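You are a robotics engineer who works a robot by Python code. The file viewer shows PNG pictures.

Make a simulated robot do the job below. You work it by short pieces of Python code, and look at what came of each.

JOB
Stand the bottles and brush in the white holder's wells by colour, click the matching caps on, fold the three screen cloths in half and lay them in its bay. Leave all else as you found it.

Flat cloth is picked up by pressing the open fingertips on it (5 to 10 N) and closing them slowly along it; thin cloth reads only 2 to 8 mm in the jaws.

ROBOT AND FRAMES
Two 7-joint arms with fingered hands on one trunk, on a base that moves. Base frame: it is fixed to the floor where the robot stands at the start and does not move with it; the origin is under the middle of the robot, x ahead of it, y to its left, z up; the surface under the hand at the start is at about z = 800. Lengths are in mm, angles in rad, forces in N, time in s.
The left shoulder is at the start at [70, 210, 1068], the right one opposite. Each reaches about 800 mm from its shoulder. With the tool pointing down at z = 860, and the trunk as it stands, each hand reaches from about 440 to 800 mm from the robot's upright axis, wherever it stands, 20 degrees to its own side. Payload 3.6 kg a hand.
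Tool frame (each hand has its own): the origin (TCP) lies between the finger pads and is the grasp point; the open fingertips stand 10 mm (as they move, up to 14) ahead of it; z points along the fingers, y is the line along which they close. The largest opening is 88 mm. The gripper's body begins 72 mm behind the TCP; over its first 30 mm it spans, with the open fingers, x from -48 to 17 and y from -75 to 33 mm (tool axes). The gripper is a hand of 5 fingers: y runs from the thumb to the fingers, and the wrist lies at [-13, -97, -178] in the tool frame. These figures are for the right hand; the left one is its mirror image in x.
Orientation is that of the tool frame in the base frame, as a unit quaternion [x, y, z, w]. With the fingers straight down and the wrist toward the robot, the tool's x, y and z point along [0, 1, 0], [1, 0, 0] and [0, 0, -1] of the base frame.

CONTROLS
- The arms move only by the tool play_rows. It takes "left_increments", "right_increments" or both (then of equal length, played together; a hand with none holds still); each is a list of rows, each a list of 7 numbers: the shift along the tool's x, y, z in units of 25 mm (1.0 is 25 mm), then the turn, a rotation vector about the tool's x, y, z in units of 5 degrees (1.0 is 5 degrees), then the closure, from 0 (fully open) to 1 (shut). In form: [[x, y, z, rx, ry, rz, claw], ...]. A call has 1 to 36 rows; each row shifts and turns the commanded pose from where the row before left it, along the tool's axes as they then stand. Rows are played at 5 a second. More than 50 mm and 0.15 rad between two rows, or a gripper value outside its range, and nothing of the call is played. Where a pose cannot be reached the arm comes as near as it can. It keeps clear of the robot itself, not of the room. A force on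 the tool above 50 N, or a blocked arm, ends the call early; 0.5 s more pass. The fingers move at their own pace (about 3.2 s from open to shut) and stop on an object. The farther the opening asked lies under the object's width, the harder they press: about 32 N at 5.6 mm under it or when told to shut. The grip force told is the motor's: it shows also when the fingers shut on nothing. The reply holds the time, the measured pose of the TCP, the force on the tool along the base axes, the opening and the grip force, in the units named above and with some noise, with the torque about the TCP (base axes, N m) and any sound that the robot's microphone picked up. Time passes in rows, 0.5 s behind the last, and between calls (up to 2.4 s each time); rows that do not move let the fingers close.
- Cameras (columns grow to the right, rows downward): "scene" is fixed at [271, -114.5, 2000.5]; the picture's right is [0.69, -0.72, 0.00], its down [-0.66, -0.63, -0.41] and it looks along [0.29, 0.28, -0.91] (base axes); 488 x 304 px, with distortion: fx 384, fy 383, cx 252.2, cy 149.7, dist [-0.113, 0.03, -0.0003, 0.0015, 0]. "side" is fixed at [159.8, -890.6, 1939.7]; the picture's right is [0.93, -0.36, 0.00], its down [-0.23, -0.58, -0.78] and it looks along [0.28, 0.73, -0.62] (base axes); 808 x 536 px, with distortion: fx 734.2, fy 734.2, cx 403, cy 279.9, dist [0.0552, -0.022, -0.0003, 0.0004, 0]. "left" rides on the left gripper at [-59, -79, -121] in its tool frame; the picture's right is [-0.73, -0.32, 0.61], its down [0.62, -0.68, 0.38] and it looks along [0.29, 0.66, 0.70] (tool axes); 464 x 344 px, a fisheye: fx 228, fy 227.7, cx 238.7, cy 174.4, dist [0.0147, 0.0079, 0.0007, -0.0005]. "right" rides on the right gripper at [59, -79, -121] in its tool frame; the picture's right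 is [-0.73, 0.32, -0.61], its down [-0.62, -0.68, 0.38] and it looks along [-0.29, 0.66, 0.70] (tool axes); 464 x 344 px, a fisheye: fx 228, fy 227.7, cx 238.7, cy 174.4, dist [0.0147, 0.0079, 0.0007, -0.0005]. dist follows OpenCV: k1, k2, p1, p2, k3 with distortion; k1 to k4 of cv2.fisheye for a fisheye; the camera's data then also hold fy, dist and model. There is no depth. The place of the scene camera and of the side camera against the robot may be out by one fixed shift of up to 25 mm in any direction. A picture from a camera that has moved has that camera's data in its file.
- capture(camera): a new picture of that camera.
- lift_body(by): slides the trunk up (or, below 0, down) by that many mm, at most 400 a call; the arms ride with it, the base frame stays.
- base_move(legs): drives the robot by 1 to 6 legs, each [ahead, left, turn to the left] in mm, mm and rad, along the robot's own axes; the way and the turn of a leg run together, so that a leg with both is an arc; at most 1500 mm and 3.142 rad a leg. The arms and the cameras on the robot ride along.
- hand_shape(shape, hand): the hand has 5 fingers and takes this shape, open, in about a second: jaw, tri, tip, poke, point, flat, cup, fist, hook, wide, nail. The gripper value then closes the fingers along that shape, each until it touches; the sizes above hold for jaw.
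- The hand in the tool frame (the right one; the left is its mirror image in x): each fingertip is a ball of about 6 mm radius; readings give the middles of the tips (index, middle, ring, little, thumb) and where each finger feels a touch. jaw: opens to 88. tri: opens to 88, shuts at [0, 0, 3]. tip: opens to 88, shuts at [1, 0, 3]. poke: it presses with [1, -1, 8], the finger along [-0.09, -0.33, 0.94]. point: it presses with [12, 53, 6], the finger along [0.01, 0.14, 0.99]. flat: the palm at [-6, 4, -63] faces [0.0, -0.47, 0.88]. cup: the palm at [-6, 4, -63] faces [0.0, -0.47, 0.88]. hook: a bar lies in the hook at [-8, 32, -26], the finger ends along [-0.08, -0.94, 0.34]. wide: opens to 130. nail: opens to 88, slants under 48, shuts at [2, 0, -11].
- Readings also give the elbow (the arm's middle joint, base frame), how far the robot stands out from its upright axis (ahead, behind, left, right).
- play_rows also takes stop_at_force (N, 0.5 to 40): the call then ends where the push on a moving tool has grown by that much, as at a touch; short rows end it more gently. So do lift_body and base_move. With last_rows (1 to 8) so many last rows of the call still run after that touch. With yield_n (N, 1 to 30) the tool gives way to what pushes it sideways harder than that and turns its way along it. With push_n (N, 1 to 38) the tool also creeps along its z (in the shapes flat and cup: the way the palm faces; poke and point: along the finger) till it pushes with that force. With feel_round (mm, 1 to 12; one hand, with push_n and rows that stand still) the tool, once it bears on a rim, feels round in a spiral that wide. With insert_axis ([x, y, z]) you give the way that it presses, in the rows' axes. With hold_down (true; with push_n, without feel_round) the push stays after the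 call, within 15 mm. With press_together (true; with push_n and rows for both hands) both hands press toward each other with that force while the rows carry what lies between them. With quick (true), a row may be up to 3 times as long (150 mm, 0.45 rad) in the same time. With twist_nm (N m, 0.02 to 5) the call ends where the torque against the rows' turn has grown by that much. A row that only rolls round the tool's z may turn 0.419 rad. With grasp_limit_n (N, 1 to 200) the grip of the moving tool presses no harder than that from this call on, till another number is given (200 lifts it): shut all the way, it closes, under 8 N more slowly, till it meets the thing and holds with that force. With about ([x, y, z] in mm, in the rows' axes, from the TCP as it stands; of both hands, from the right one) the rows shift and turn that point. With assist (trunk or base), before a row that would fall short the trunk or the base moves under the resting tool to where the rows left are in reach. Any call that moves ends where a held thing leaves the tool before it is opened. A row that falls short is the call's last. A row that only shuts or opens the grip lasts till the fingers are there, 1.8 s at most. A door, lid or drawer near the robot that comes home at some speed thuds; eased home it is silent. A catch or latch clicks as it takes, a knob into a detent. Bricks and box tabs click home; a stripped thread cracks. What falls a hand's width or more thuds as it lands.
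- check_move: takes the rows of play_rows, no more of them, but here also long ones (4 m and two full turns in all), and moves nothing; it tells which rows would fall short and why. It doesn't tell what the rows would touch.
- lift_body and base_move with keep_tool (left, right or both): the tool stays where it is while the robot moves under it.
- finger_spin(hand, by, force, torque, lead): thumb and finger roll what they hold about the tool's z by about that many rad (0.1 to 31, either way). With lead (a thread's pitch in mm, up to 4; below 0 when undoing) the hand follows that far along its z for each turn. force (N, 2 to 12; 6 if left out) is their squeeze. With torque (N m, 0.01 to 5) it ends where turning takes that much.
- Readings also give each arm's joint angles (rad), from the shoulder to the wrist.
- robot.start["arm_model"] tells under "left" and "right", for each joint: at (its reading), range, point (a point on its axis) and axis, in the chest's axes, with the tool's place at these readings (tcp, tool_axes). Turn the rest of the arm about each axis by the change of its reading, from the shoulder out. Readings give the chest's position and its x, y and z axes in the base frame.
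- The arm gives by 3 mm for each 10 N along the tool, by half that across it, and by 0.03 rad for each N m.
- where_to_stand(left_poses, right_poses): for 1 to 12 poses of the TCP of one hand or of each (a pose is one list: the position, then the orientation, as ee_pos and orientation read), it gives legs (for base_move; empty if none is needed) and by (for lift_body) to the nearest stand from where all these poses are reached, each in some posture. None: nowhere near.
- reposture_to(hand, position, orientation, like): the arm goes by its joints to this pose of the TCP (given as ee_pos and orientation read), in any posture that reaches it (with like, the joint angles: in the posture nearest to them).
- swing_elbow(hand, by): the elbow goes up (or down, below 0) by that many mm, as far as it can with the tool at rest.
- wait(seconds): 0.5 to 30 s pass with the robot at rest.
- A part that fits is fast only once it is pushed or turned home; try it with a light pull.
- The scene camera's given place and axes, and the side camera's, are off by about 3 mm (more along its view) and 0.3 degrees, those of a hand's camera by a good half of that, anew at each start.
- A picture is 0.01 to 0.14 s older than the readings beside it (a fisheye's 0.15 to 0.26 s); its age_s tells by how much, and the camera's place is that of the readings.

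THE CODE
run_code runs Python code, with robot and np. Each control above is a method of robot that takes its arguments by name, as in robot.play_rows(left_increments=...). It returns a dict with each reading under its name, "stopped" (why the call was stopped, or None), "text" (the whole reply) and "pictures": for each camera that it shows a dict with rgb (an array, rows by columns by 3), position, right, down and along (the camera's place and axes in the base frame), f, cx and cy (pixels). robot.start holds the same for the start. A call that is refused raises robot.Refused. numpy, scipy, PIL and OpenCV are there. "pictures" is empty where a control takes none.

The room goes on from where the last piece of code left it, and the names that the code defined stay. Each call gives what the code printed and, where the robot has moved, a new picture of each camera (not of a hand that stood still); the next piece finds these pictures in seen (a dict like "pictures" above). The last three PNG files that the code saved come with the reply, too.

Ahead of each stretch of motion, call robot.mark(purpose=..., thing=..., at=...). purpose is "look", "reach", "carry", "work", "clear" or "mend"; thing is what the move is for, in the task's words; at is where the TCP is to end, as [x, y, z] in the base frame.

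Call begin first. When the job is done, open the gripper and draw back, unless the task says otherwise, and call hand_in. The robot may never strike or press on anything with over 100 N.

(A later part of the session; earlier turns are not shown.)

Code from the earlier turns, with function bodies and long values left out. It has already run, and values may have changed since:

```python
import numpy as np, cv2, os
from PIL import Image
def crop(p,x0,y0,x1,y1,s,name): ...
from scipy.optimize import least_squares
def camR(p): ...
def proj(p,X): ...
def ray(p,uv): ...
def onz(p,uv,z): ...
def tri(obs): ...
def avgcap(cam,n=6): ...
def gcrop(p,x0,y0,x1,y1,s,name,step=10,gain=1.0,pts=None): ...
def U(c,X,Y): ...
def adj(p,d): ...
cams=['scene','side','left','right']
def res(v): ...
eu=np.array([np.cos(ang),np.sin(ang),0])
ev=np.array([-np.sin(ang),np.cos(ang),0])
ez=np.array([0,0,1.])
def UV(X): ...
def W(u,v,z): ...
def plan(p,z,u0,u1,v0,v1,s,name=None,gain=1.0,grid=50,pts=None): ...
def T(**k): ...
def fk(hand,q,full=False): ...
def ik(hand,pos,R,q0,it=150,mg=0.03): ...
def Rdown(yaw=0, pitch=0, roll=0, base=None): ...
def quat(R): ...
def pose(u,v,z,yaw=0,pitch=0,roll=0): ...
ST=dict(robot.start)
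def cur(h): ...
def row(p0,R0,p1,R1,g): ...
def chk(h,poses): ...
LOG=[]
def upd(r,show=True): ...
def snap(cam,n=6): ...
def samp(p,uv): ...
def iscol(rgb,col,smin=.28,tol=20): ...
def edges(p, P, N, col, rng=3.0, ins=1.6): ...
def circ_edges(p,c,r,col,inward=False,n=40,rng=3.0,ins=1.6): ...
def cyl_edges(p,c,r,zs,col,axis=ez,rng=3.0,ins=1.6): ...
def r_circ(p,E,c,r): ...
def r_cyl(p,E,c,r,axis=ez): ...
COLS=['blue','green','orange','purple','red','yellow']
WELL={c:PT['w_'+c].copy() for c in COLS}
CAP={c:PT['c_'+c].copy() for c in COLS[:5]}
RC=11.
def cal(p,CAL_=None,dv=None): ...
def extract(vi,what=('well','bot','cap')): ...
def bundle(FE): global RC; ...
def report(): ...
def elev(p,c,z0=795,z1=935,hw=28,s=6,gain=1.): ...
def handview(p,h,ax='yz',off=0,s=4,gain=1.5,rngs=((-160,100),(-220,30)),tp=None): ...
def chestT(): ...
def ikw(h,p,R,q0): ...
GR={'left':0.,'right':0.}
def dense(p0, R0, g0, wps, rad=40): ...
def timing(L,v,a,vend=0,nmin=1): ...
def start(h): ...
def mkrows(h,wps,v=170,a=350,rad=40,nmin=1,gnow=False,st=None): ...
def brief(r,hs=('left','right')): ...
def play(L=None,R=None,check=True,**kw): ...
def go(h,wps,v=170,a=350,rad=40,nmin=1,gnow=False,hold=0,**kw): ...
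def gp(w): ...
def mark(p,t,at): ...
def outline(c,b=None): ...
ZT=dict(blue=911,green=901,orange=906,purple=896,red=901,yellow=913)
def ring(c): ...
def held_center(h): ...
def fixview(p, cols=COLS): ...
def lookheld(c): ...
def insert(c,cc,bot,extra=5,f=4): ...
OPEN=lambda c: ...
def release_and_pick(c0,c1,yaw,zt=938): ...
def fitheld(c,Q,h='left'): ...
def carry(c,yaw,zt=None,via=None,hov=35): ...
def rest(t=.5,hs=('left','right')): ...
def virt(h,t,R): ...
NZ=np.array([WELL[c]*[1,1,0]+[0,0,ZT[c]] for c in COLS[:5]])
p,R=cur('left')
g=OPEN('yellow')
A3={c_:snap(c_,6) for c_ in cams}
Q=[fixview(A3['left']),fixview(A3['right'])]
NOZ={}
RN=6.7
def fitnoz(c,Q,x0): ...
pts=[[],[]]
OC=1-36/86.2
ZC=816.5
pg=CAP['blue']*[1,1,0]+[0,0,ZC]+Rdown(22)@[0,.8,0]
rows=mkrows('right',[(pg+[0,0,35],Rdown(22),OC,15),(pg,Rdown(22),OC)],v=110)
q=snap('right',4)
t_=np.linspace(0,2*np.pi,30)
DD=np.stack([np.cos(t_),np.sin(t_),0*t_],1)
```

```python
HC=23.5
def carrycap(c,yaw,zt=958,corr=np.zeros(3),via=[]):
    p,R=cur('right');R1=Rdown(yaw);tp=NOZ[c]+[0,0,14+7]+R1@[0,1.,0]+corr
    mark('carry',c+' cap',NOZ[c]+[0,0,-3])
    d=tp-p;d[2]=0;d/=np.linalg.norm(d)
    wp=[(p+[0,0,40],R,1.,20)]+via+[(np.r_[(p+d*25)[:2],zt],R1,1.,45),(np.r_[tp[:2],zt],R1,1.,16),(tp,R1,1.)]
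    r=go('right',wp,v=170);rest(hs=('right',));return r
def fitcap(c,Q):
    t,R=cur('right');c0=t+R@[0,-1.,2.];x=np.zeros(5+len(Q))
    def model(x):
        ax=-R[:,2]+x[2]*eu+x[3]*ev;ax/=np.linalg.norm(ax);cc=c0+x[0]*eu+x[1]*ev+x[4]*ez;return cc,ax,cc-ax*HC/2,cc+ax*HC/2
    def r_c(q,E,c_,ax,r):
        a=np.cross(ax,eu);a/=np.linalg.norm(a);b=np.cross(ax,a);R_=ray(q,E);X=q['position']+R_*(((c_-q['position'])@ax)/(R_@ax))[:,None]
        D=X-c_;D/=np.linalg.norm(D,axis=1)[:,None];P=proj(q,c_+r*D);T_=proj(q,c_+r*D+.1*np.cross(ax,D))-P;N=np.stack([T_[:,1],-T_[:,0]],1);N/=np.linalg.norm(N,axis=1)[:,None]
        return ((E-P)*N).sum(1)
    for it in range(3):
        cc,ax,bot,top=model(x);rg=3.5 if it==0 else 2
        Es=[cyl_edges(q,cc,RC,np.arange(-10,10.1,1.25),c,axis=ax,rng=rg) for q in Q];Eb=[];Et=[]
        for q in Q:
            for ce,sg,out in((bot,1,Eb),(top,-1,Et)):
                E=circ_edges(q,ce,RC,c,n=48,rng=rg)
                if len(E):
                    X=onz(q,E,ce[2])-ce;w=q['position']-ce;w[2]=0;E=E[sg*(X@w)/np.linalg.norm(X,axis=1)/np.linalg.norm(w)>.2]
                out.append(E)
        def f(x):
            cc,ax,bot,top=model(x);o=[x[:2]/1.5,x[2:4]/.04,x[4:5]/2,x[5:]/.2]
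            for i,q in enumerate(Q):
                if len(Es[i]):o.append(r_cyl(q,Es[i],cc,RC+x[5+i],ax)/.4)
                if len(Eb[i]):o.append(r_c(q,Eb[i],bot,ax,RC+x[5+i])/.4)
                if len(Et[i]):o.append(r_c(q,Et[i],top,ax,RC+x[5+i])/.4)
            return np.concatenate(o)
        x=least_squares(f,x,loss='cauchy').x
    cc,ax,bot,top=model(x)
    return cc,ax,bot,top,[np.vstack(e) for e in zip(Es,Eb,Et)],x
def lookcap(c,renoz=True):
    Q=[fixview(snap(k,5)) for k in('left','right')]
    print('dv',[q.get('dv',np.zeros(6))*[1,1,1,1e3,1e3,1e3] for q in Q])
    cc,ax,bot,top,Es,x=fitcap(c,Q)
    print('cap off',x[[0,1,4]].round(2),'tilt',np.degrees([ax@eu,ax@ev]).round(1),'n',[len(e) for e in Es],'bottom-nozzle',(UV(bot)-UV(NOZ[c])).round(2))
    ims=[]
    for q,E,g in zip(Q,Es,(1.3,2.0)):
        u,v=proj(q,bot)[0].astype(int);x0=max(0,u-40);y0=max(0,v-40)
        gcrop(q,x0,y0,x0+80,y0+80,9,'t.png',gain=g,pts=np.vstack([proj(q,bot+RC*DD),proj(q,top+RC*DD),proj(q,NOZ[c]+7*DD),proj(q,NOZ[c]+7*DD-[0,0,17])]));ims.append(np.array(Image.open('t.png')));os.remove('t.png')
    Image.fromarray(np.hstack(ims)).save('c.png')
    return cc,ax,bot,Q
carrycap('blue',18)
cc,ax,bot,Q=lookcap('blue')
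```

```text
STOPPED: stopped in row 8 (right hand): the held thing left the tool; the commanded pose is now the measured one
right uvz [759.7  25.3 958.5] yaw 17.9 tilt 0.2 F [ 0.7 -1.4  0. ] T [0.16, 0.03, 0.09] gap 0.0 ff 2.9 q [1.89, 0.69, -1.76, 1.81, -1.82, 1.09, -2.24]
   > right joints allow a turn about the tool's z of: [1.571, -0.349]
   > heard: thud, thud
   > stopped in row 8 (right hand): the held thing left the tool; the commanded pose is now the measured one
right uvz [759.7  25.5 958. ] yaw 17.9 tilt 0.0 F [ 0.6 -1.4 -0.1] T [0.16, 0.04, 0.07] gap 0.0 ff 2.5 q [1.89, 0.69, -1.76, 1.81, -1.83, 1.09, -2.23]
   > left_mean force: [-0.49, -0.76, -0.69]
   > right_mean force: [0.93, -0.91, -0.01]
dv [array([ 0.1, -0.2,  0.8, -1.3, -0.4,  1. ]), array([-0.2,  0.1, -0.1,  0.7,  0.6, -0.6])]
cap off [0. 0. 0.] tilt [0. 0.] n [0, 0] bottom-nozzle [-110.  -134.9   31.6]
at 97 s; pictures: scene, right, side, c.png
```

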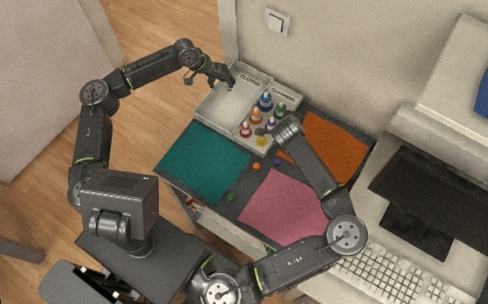

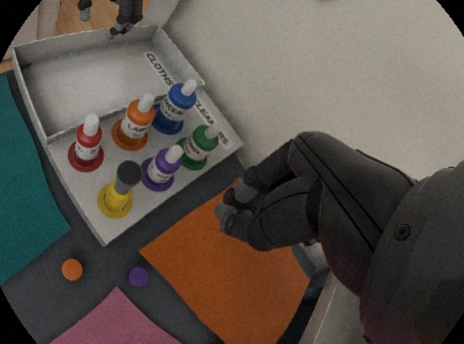

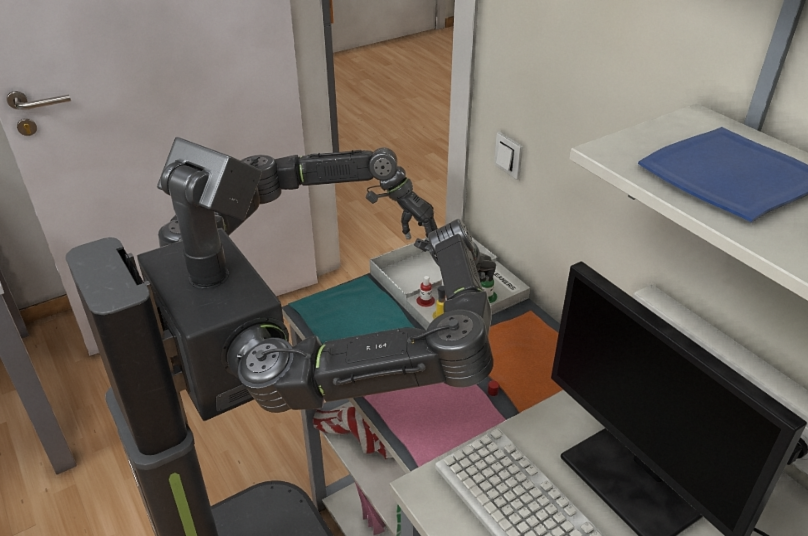

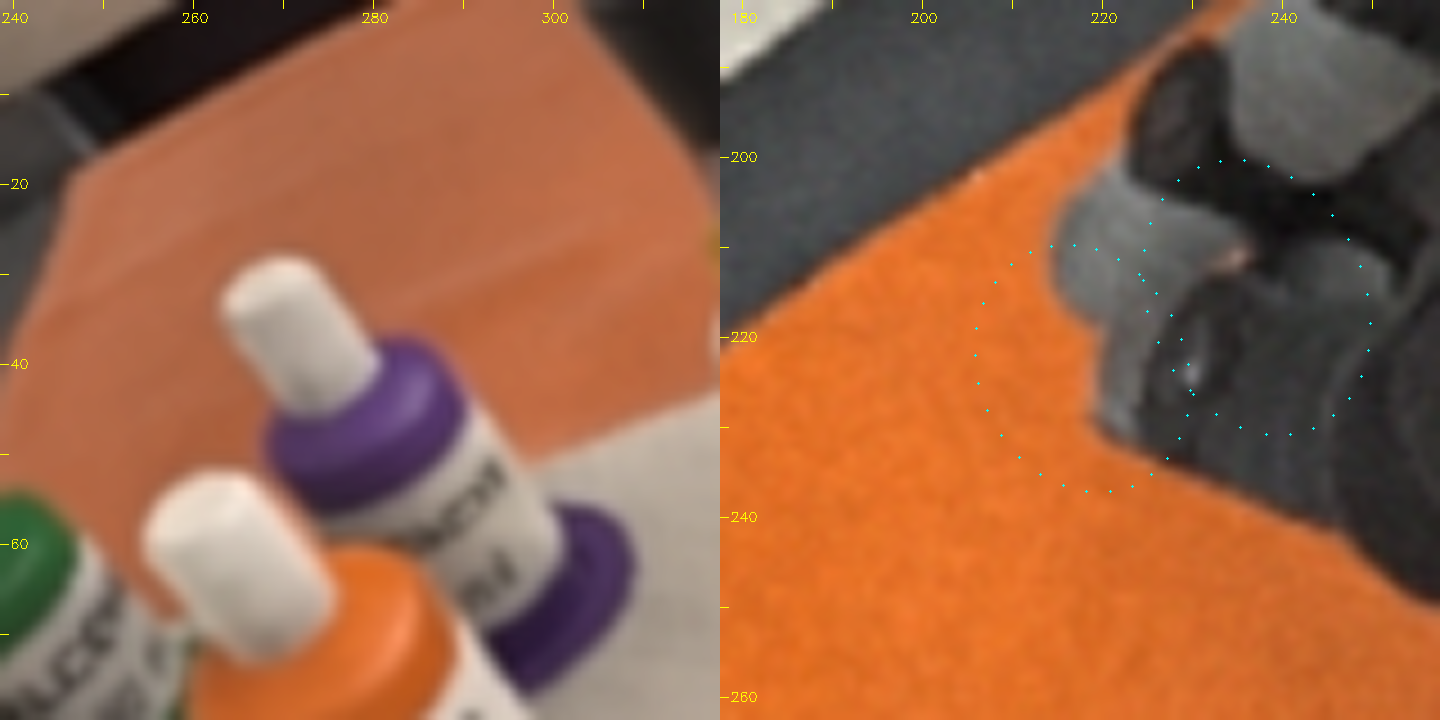

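```python
A4={c_:snap(c_,8) for c_ in cams}
gcrop(A4['scene'],0,0,488,304,3,'a.png',step=20,gain=1.3)
gcrop(A4['side'],200,200,660,536,3,'b.png',step=20,gain=1.4)
gcrop(A4['right'],0,0,464,344,3,'c.png',step=20,gain=2.0)
for c_ in cams:
    m=iscol(A4[c_]['rgb'],'blue',smin=.4).astype(np.uint8);n,l,st_,ce=cv2.connectedComponentsWithStats(m)
    print(c_,[(ce[i].round().tolist(),int(st_[i,4])) for i in range(1,n) if st_[i,4]>=4])
print(LOG[-2])
```

```text
scene [([483.0, 97.0], 372), ([265.0, 99.0], 32), ([265.0, 109.0], 23)]
side [([746.0, 143.0], 204), ([692.0, 180.0], 1037), ([696.0, 152.0], 8), ([793.0, 163.0], 121), ([772.0, 176.0], 145), ([727.0, 188.0], 672), ([760.0, 178.0], 4), ([787.0, 180.0], 5), ([744.0, 184.0], 7)]
left [([225.0, 94.0], 388), ([254.0, 117.0], 456), ([238.0, 130.0], 40)]
right [([181.0, 97.0], 383), ([165.0, 123.0], 397)]
{'stopped': 'stopped in row 8 (right hand): the held thing left the tool; the commanded pose is now the measured one', 'text': "time: 96.9\nleft_ee_pos: [737.9, 461.5, 895.1]\nleft_orientation: [0.929, 0.369, -0.001, -0.002]\nleft_force: [-0.5, -0.9, -0.6]\nleft_torque: [0.06, -0.09, 0.02]\nleft_finger_gap: 35.6\nleft_finger_force: 0.1\nleft_shape: tri\nleft_fingertips: [[-6.9, 24.6, 3.1], [7.6, 23.9, 2.7], [21.0, -6.0, -46.9], [30.8, -6.7, -52.1], [0.2, -23.7, 2.6]]\nleft_joint angles: [1.492, 0.766, -1.414, 1.328, 1.791, -1.08, -0.517]\nleft_elbow: [395.0, 615.0, 1053.0]\nright_ee_pos: [739.6, 175.4, 958.5]\nright_orientation: [0.505, 0.863, -0.002, 0.0]\nright_force: [1.0, -1.2, 0.0]\nright_torque: [0.15, 0.06, 0.09]\nright_finger_gap: 0.0\nright_finger_force: 2.9\nright_shape: tri\nright_fingertips: [[7.9, 2.0, 3.1], [-7.2, 3.2, 3.4], [-19.5, -5.8, -47.3], [-30.0, -7.0, -52.4], [0.2, -4.0, 2.1]]\nright_joint angles: [1.892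, 0.689, -1.759, 1.812, -1.822, 1.093, -2.236]\nright_elbow: [549.0, -156.0, 1143.0]\nright joints allow a turn about the tool's z of: [1.571, -0.349]\ntrunk travel left (down, up): [-603.0, 337.0]\nrobot x, y, heading: [168.2, 158.5, 0.197]\nstands out: [670.0, 270.0, 470.0, 450.0]\nchest position: [171.4, 161.5, 1067.2]\nchest axes: [[0.9814, 0.1919, -0.0036], [-0.1919, 0.9814, -0.0006], [0.0034, 0.0012, 1.0]]\nheard: thud, thud\nstopped in row 8 (right hand): the held thing left the tool; the commanded pose is now the measured one", 'time': 96.9, 'left_ee_pos': [737.9, 461.5, 895.1], 'left_orientation': [0.929, 0.369, -0.001, -0.002], 'left_force': [-0.5, -0.9, -0.6], 'left_torque': [0.06, -0.09, 0.02], 'left_finger_gap': 35.6, 'left_finger_force': 0.1, 'left_shape': 'tri', 'left_fingertips': [[-6.9, 24.6, 3.1], [7.6, 23.9, 2.7], [21.0, -6.0, -46.9], [30.8, -6.7, -52.1], [0.2, -23.7, 2.6]], 'left_joint angles': [1.492, 0.766, -1.414, 1.328, 1.791, -1.08, -0.517], 'left_elbow': [395.0, 615.0, 1053.0], 'right_ee_pos': [739.6, 175.4, 958.5], 'right_orientation': [0.505, 0.863, -0.002, 0.0], 'right_force': [1.0, -1.2, 0.0], 'right_torque': [0.15, 0.06, 0.09], 'right_finger_gap': 0.0, 'right_finger_force': 2.9, 'right_shape': 'tri', 'right_fingertips': [[7.9, 2.0, 3.1], [-7.2, 3.2, 3.4], [-19.5, -5.8, -47.3], [-30.0, -7.0, -52.4], [0.2, -4.0, 2.1]], 'right_joint angles': [1.892, 0.689, -1.759, 1.812, -1.822, 1.093, -2.236], 'right_elbow': [549.0, -156.0, 1143.0], "right joints allow a turn about the tool's z of": [1.571, -0.349], 'trunk travel left (down, up)': [-603.0, 337.0], 'robot x, y, heading': [168.2, 158.5, 0.197], 'stands out': [670.0, 270.0, 470.0, 450.0], 'chest position': [171.4, 161.5, 1067.2], 'chest axes': [[0.9814, 0.1919, -0.0036], [-0.1919, 0.9814, -0.0006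], [0.0034, 0.0012, 1.0]], 'heard': 'thud, thud', 'stopped in row 8 (right hand)': 'the held thing left the tool; the commanded pose is now the measured one'}
at 97 s; pictures: a.png, b.png, c.png
```

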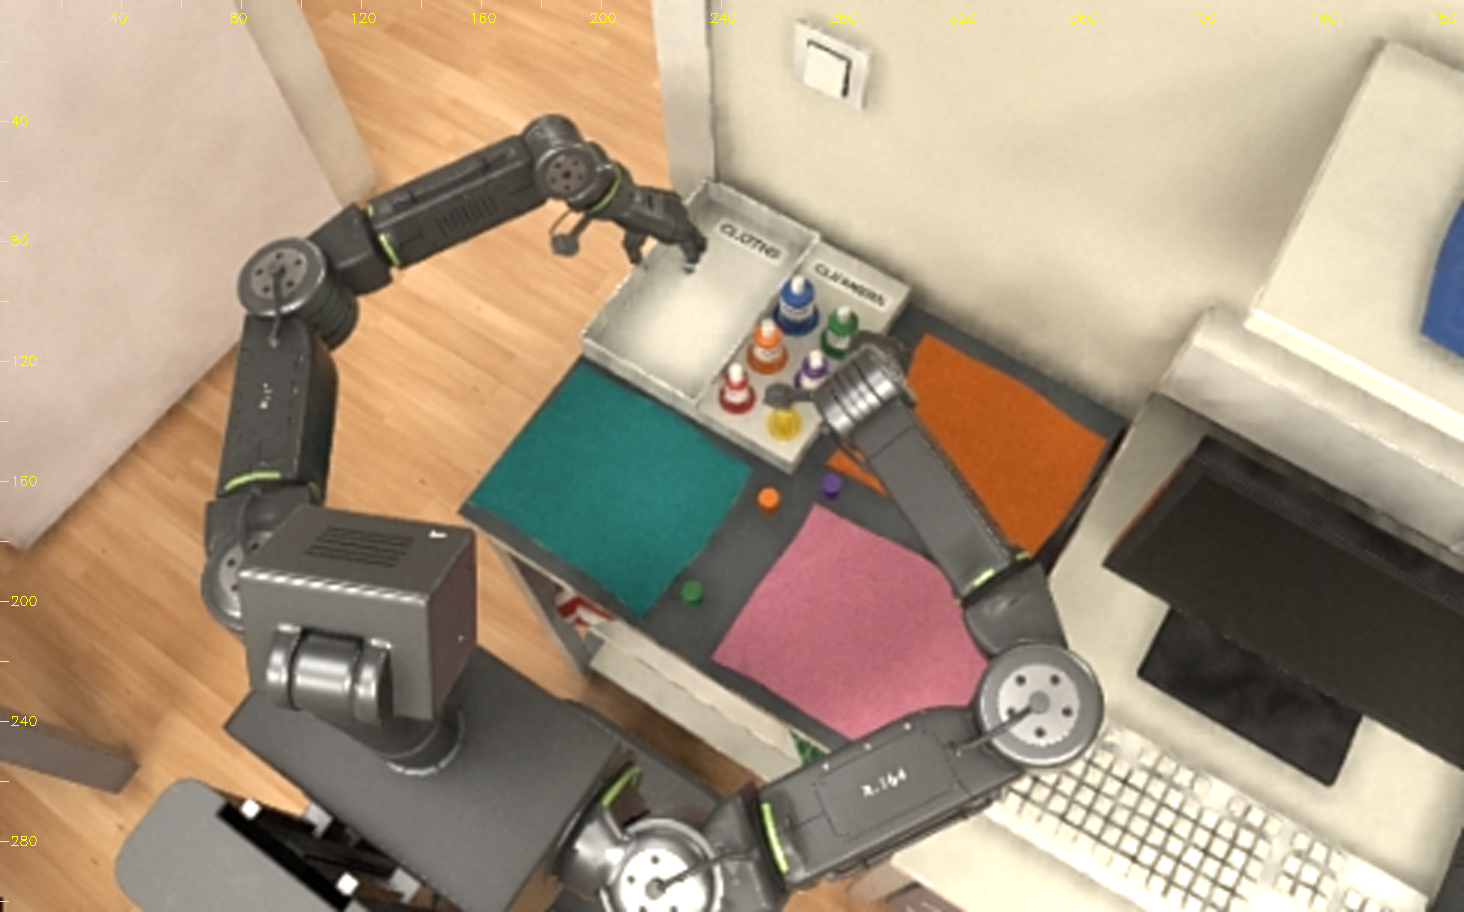

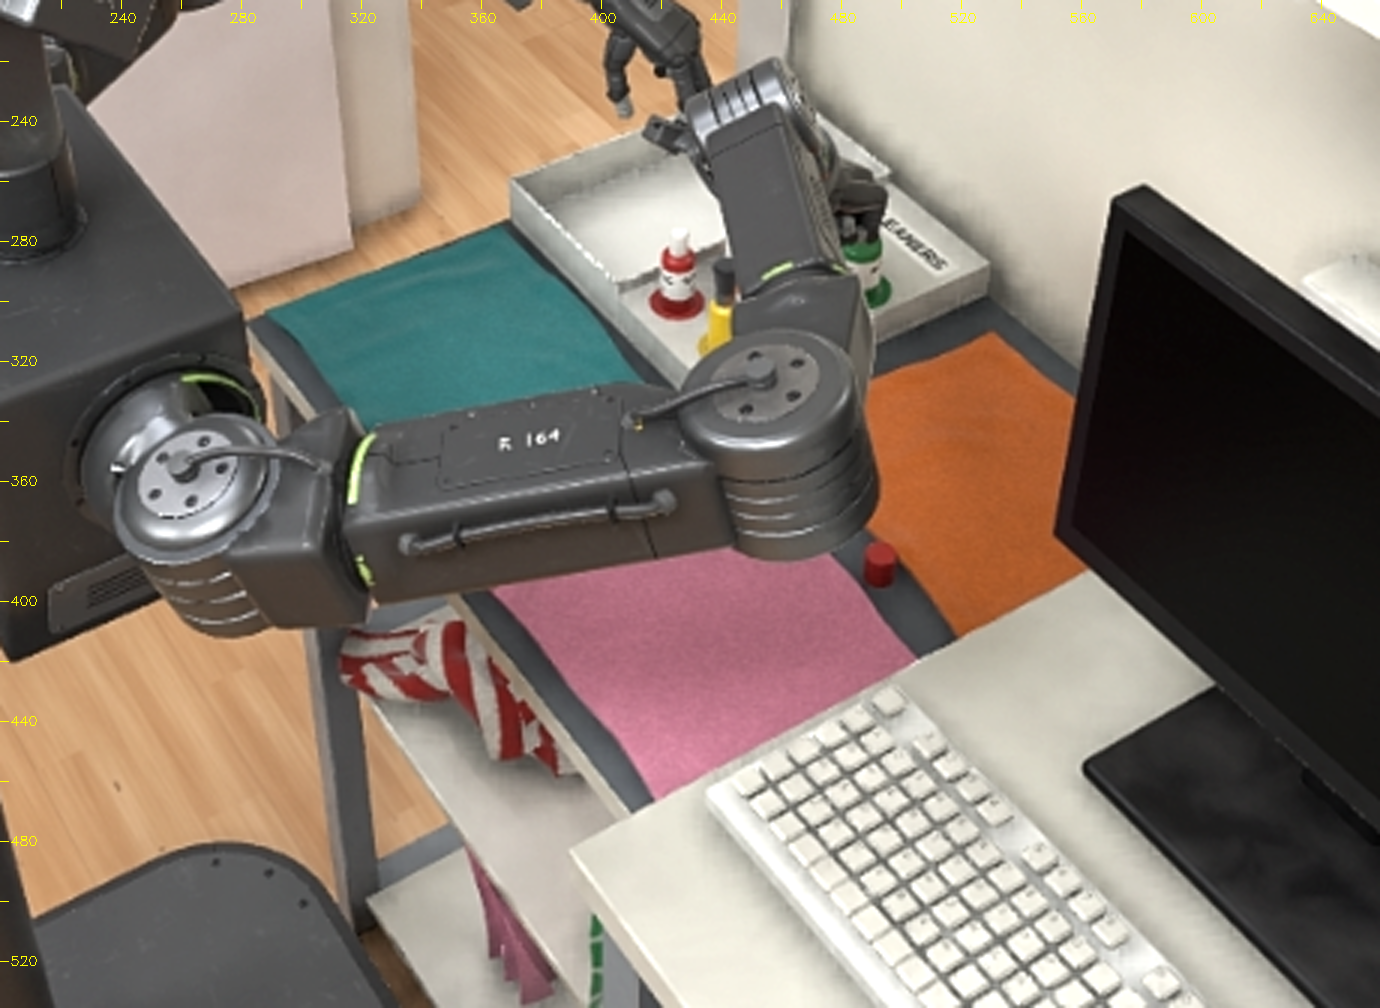

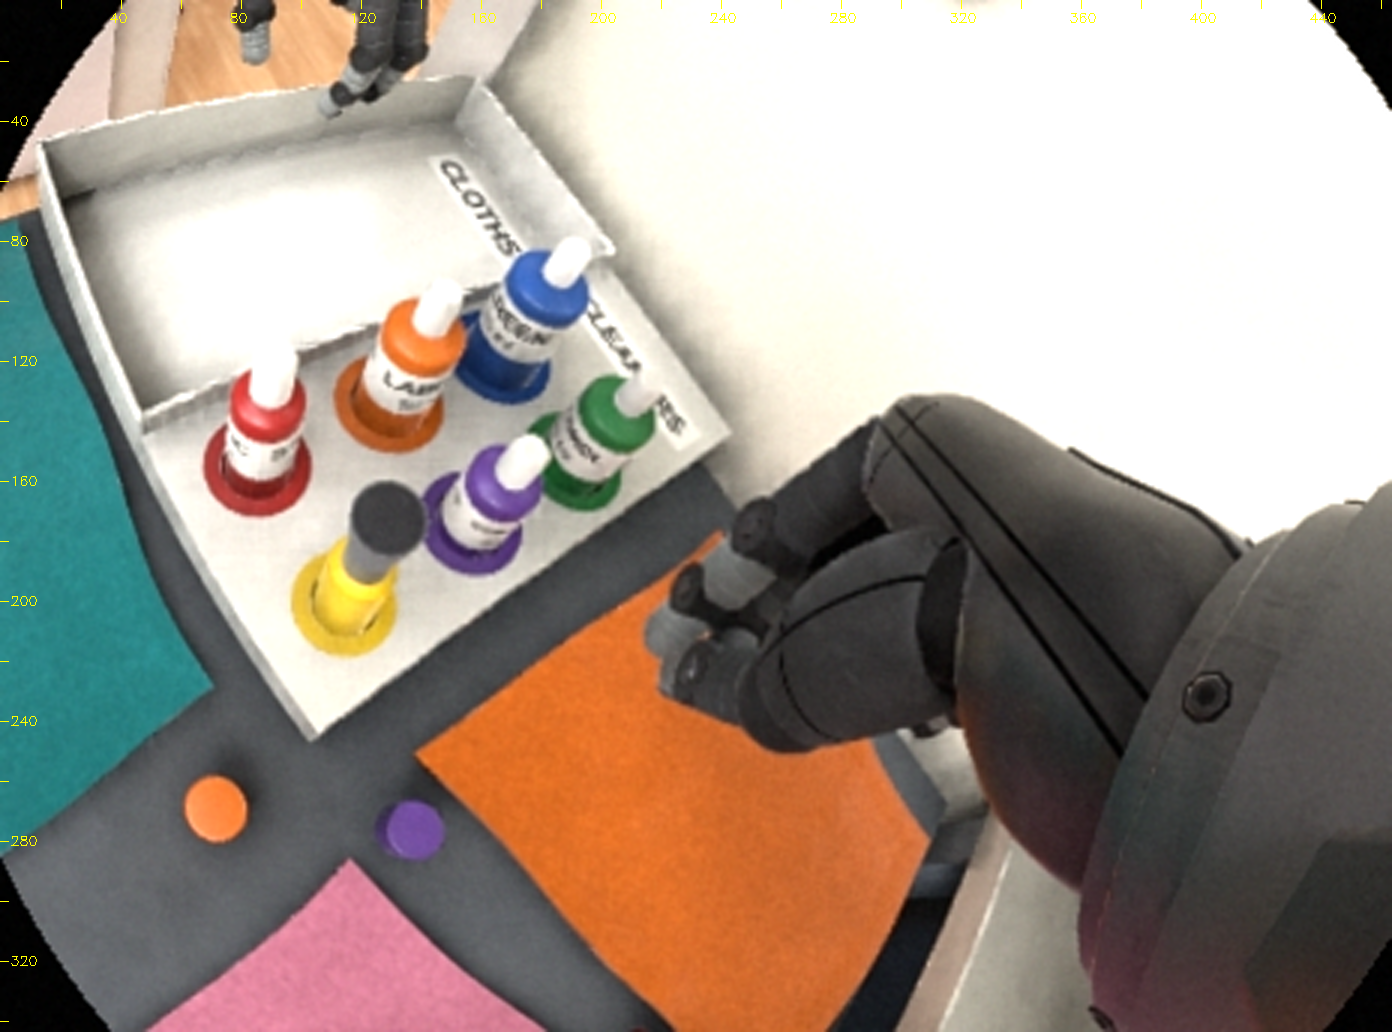

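```python
rest(1.0)
A5={c_:snap(c_,8) for c_ in cams}
def diff(a,b,g=4):
    A=cv2.GaussianBlur(a['rgb'].astype(np.float32),(0,0),.7);B_=cv2.GaussianBlur(b['rgb'].astype(np.float32),(0,0),.7)
    B_*=np.median(A/np.maximum(B_,1),axis=(0,1));return np.clip(128+g*(A-B_),0,255).astype(np.uint8)
gcrop(dict(rgb=diff(A5['side'],A3['side'],2)),0,0,808,536,2,'a.png',step=20)
gcrop(dict(rgb=diff(A5['scene'],A3['scene'],2)),0,0,488,304,3,'b.png',step=20)
gcrop(A5['left'],0,0,464,344,3,'c.png',step=20,gain=1.3)
```

```text
left uvz [814.7 306.  895.3] yaw -58.1 tilt 0.3 F [-0.6 -0.7 -0.6] T [0.02, -0.1, 0.02] gap 35.6 ff 0.2 q [1.49, 0.77, -1.41, 1.33, 1.79, -1.08, -0.52]
right uvz [759.9  25.1 958.5] yaw 17.9 tilt 0.0 F [ 1.1 -1.  -0.1] T [0.13, 0.1, 0.07] gap 0.0 ff 2.6 q [1.89, 0.69, -1.76, 1.81, -1.83, 1.09, -2.24]
   > left_mean force: [-0.54, -0.66, -0.52]
   > right_mean force: [1.12, -1.0, -0.19]
at 98 s; pictures: scene, side, a.png, b.png, c.png
```

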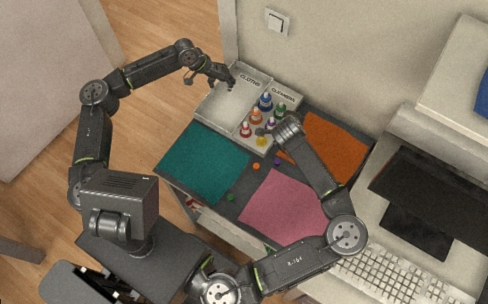

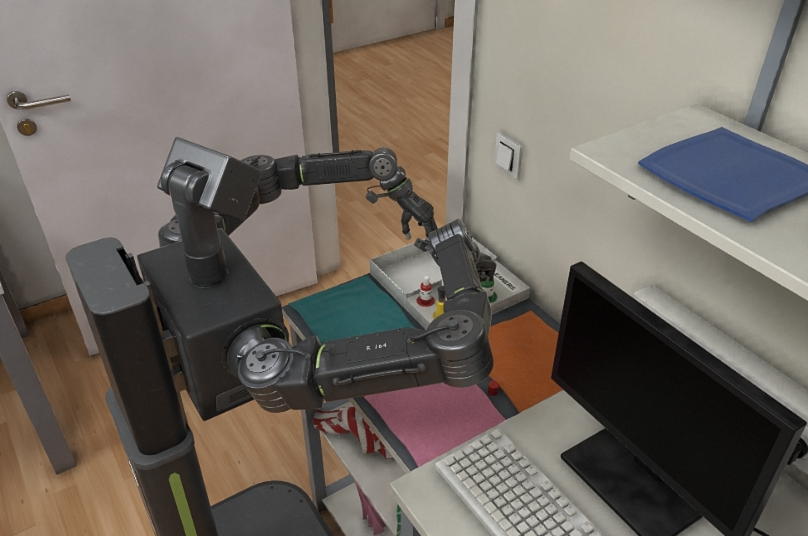

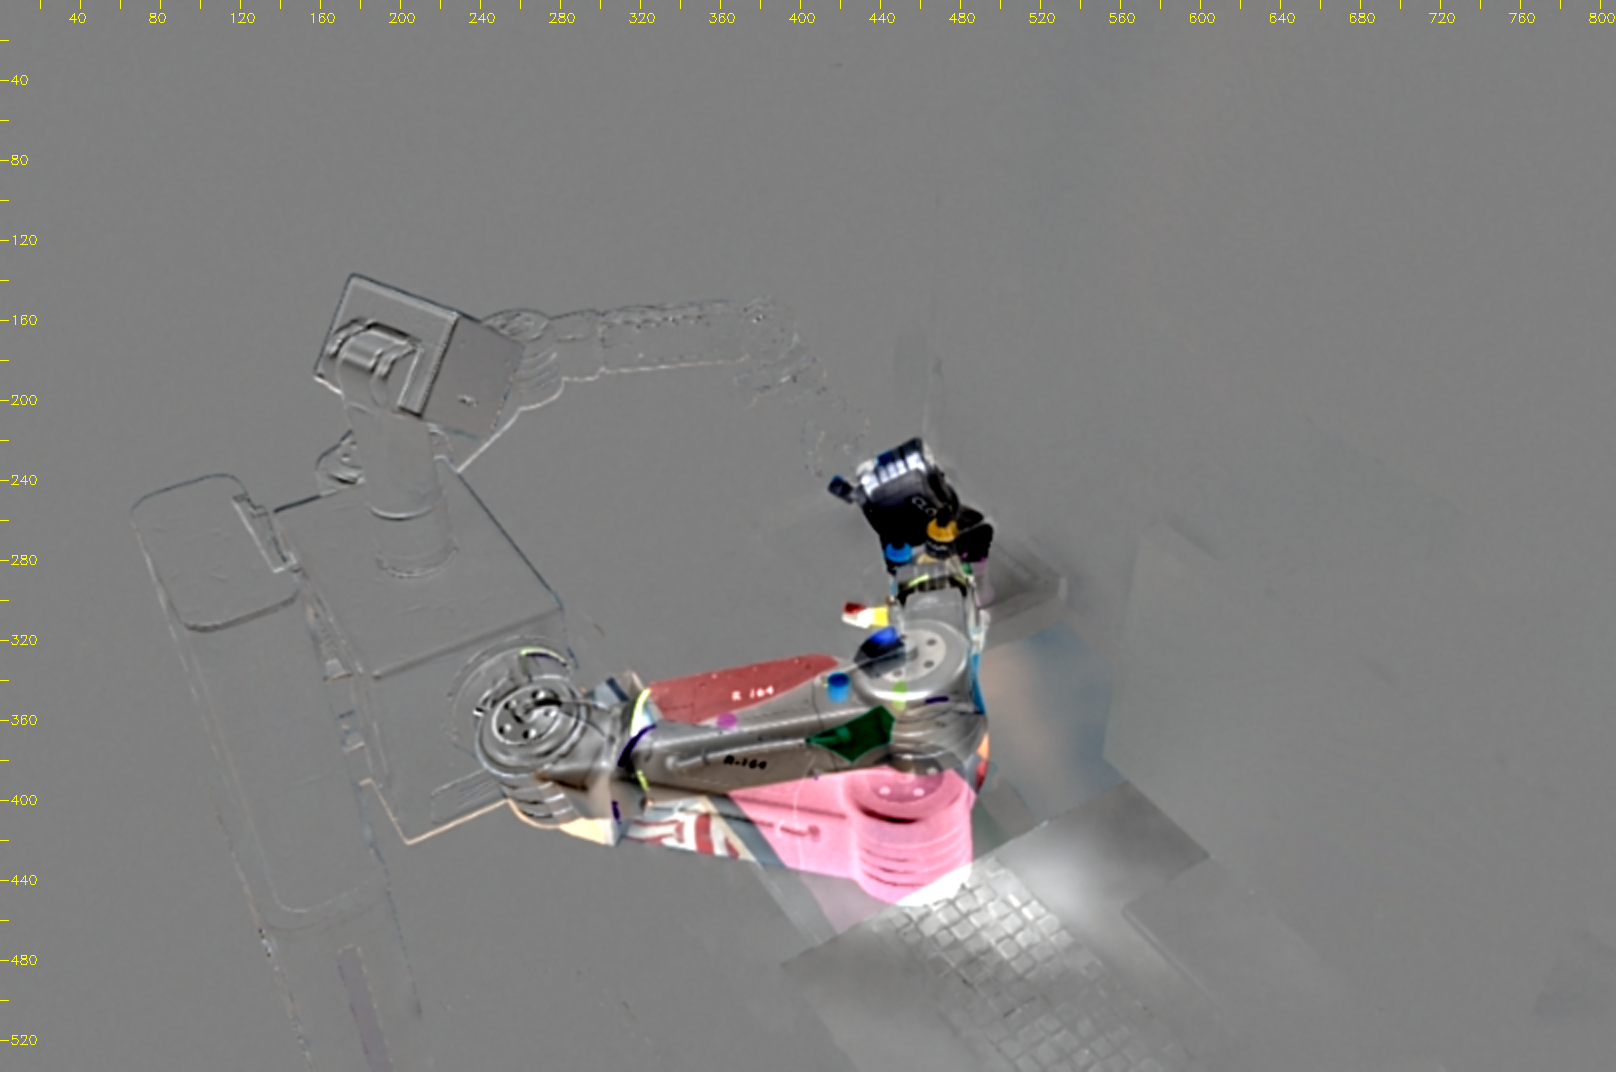

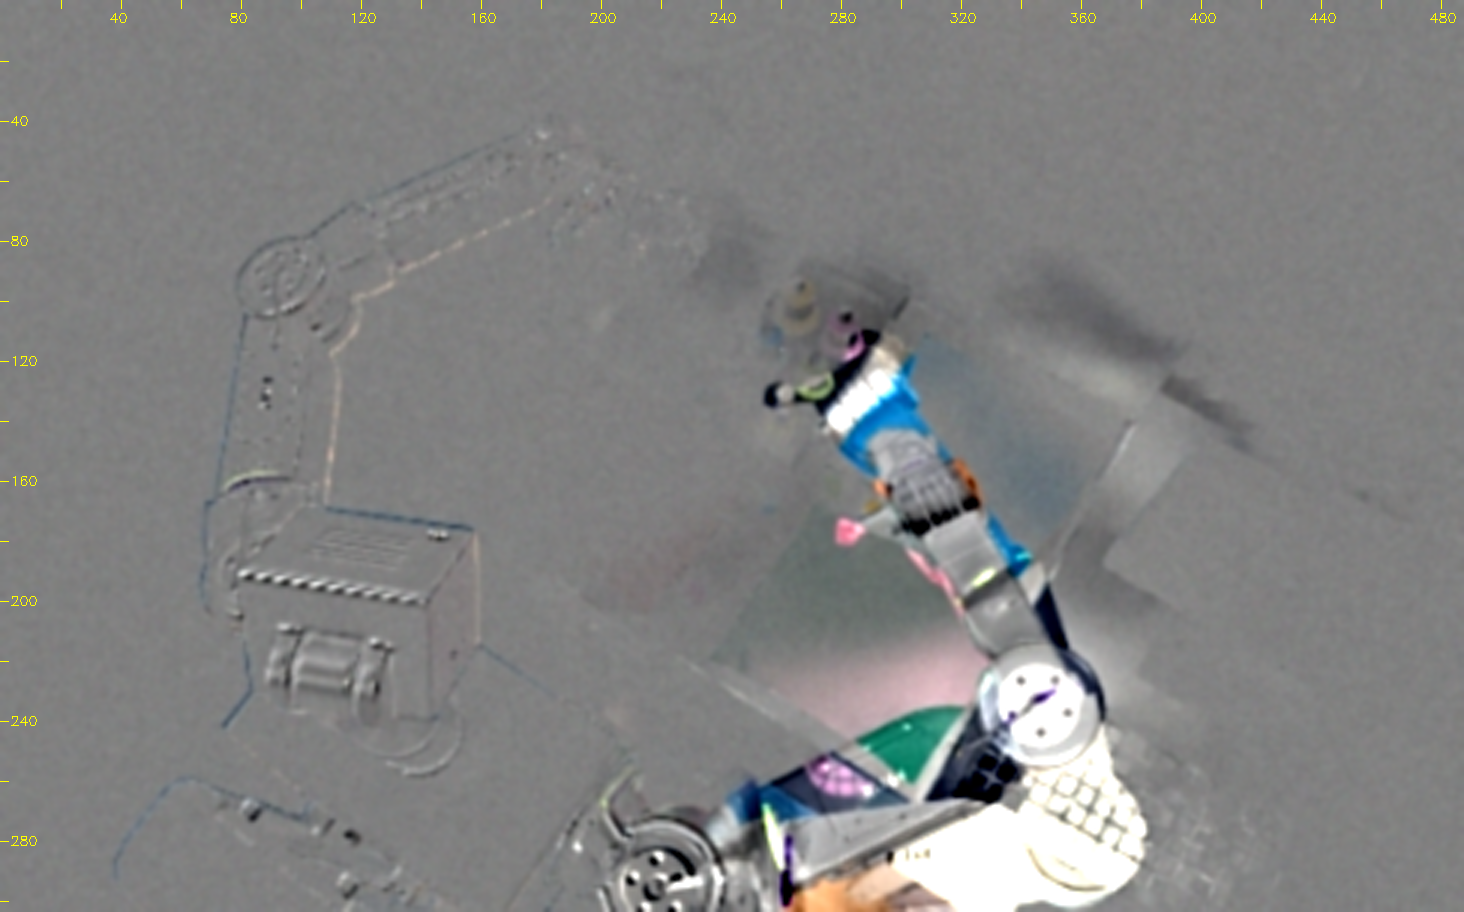

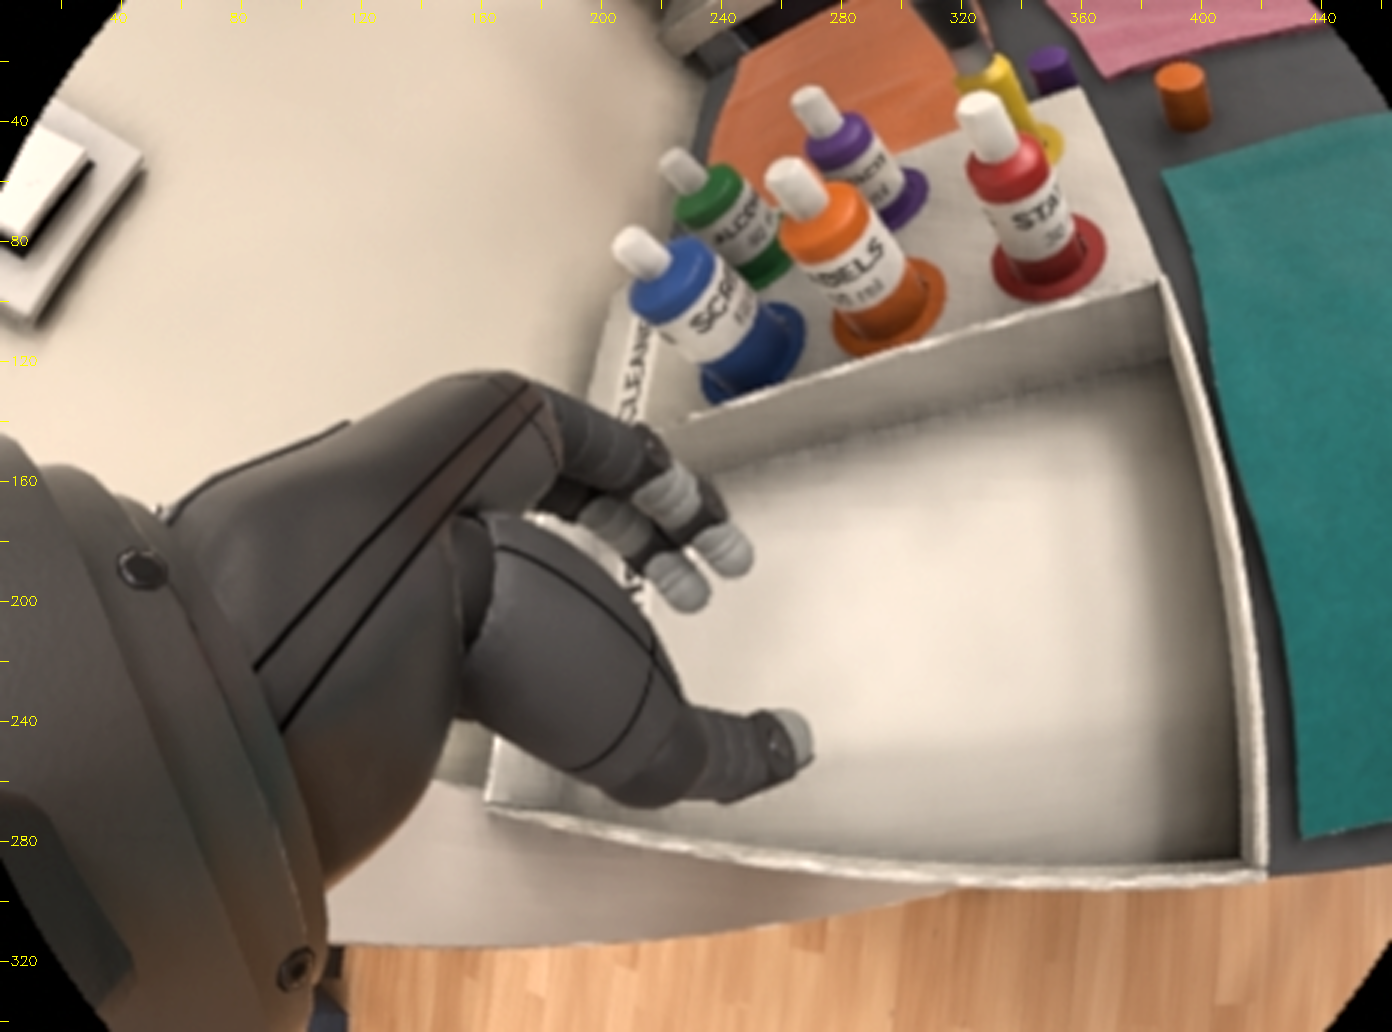

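```python
ims=[]
for A in(A3,A4,A5):
    gcrop(A['side'],395,12,445,52,9,'t.png');ims.append(np.array(Image.open('t.png')))
os.remove('t.png');Image.fromarray(np.hstack(ims)).save('a.png')
pr=cal(A5['right'])
Image.fromarray(np.hstack([plan(cal(A5['scene']),805,400,1050,-330,200,1.3,gain=1.4),plan(pr,805,400,1050,-330,200,1.3,gain=1.8)])).save('b.png')
gcrop(A5['right'],200,200,400,344,7,'c.png',gain=2.5)
```

```text
at 98 s; pictures: a.png, b.png, c.png
```

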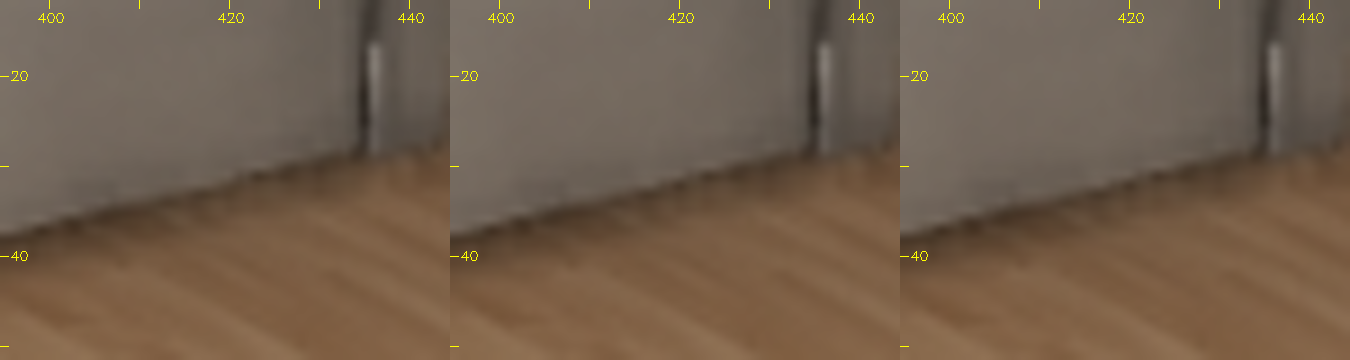

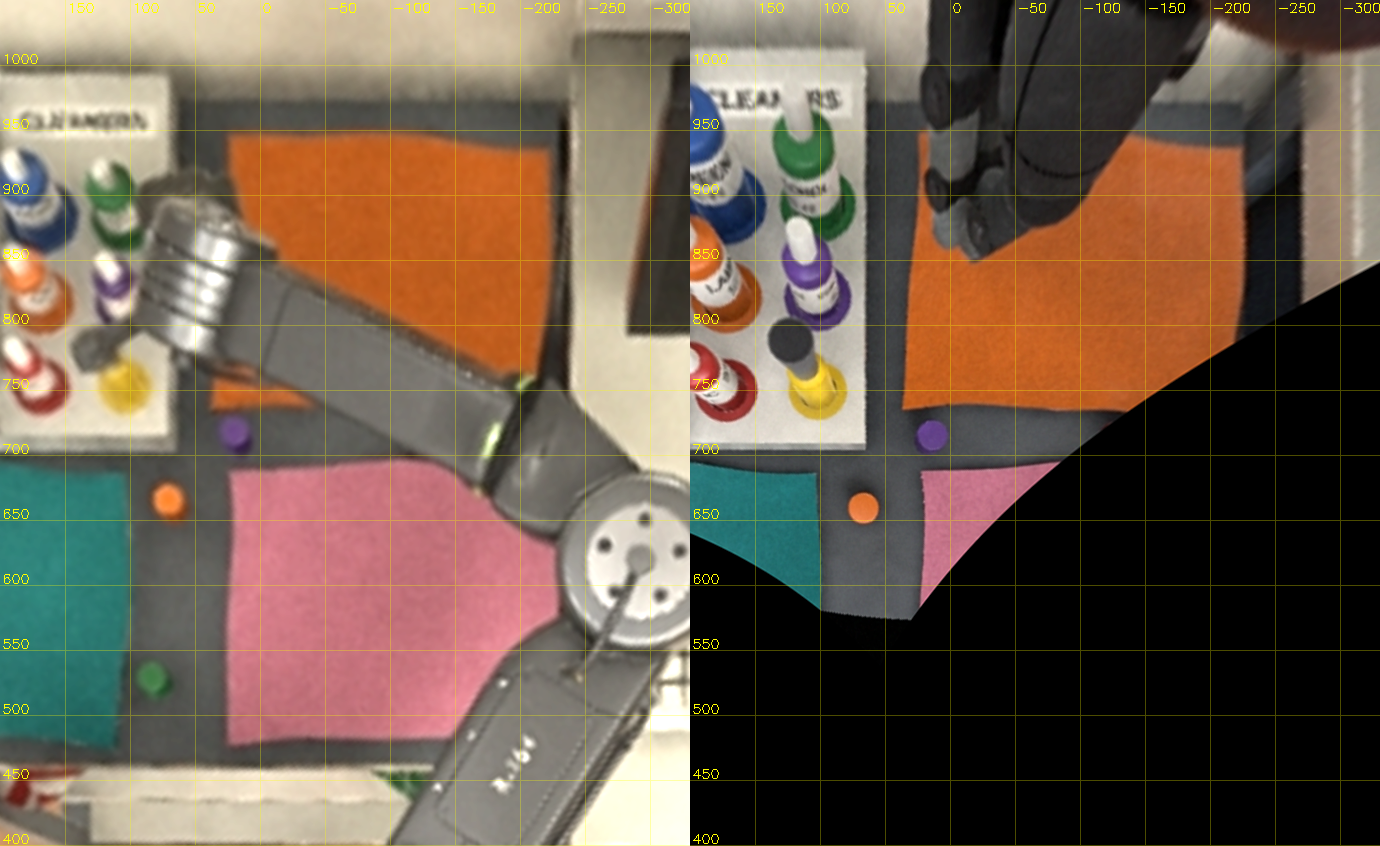

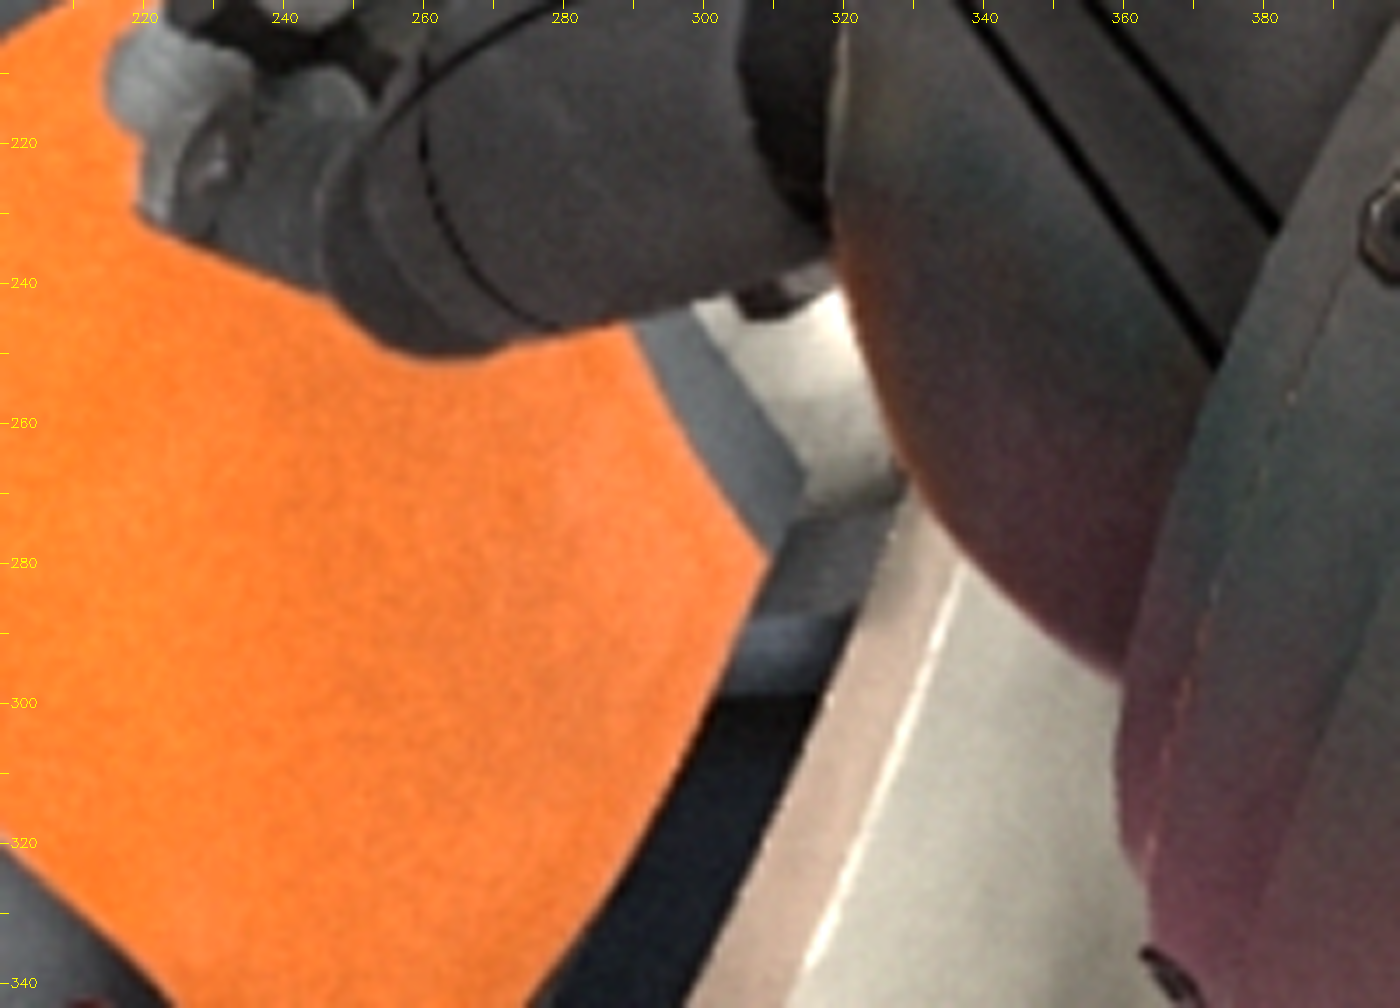

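```python
tp=W(600,-70,960);mark('look','blue cap',tp)
GR['right']=1.
go('right',[(tp,Rdown(5),OC)],gnow=True)
rest()
A6={c_:snap(c_,8) for c_ in cams}
gcrop(A6['right'],0,0,464,344,3,'c.png',step=20,gain=2.0)
for c_ in cams:
    m=iscol(A6[c_]['rgb'],'blue',smin=.4).astype(np.uint8);n,l,st_,ce=cv2.connectedComponentsWithStats(m)
    print(c_,[(ce[i].round().tolist(),int(st_[i,4])) for i in range(1,n) if st_[i,4]>=4])
```

```text
right uvz [600.  -70.3 960.3] yaw 5.1 tilt 0.2 F [ 0.7 -0.4 -0.2] T [0.05, 0.07, 0.02] gap 35.8 ff 0.1 q [2.22, 1.17, -1.96, 2.49, -1.87, 1.28, -1.87]
   > right joints allow a turn about the tool's z of: [1.745, -0.698]
left uvz [814.6 305.5 895.4] yaw -58.1 tilt 0.3 F [-0.3 -1.1 -0.7] T [0.06, -0.06, 0.02] gap 35.6 ff 0.1 q [1.49, 0.76, -1.41, 1.32, 1.79, -1.08, -0.52]
right uvz [599.9 -70.4 960.6] yaw 5.1 tilt 0.2 F [ 0.5 -0.3 -0.2] T [0.04, 0.05, 0.04] gap 35.8 ff 0.2 q [2.22, 1.17, -1.96, 2.49, -1.86, 1.28, -1.87]
   > left_mean force: [-0.21, -0.83, -0.62]
   > right_mean force: [0.73, -0.19, -0.13]
scene [([483.0, 97.0], 372), ([265.0, 99.0], 34), ([266.0, 108.0], 29)]
side [([764.0, 151.0], 327), ([693.0, 180.0], 1036), ([696.0, 152.0], 4), ([772.0, 176.0], 147), ([727.0, 188.0], 660), ([703.0, 182.0], 11), ([745.0, 185.0], 7), ([471.0, 266.0], 107), ([469.0, 283.0], 119)]
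left [([225.0, 94.0], 392), ([254.0, 117.0], 480), ([237.0, 130.0], 27)]
right [([177.0, 25.0], 153), ([168.0, 46.0], 126), ([55.0, 315.0], 41)]
at 101 s; pictures: scene, right, side, c.png
```

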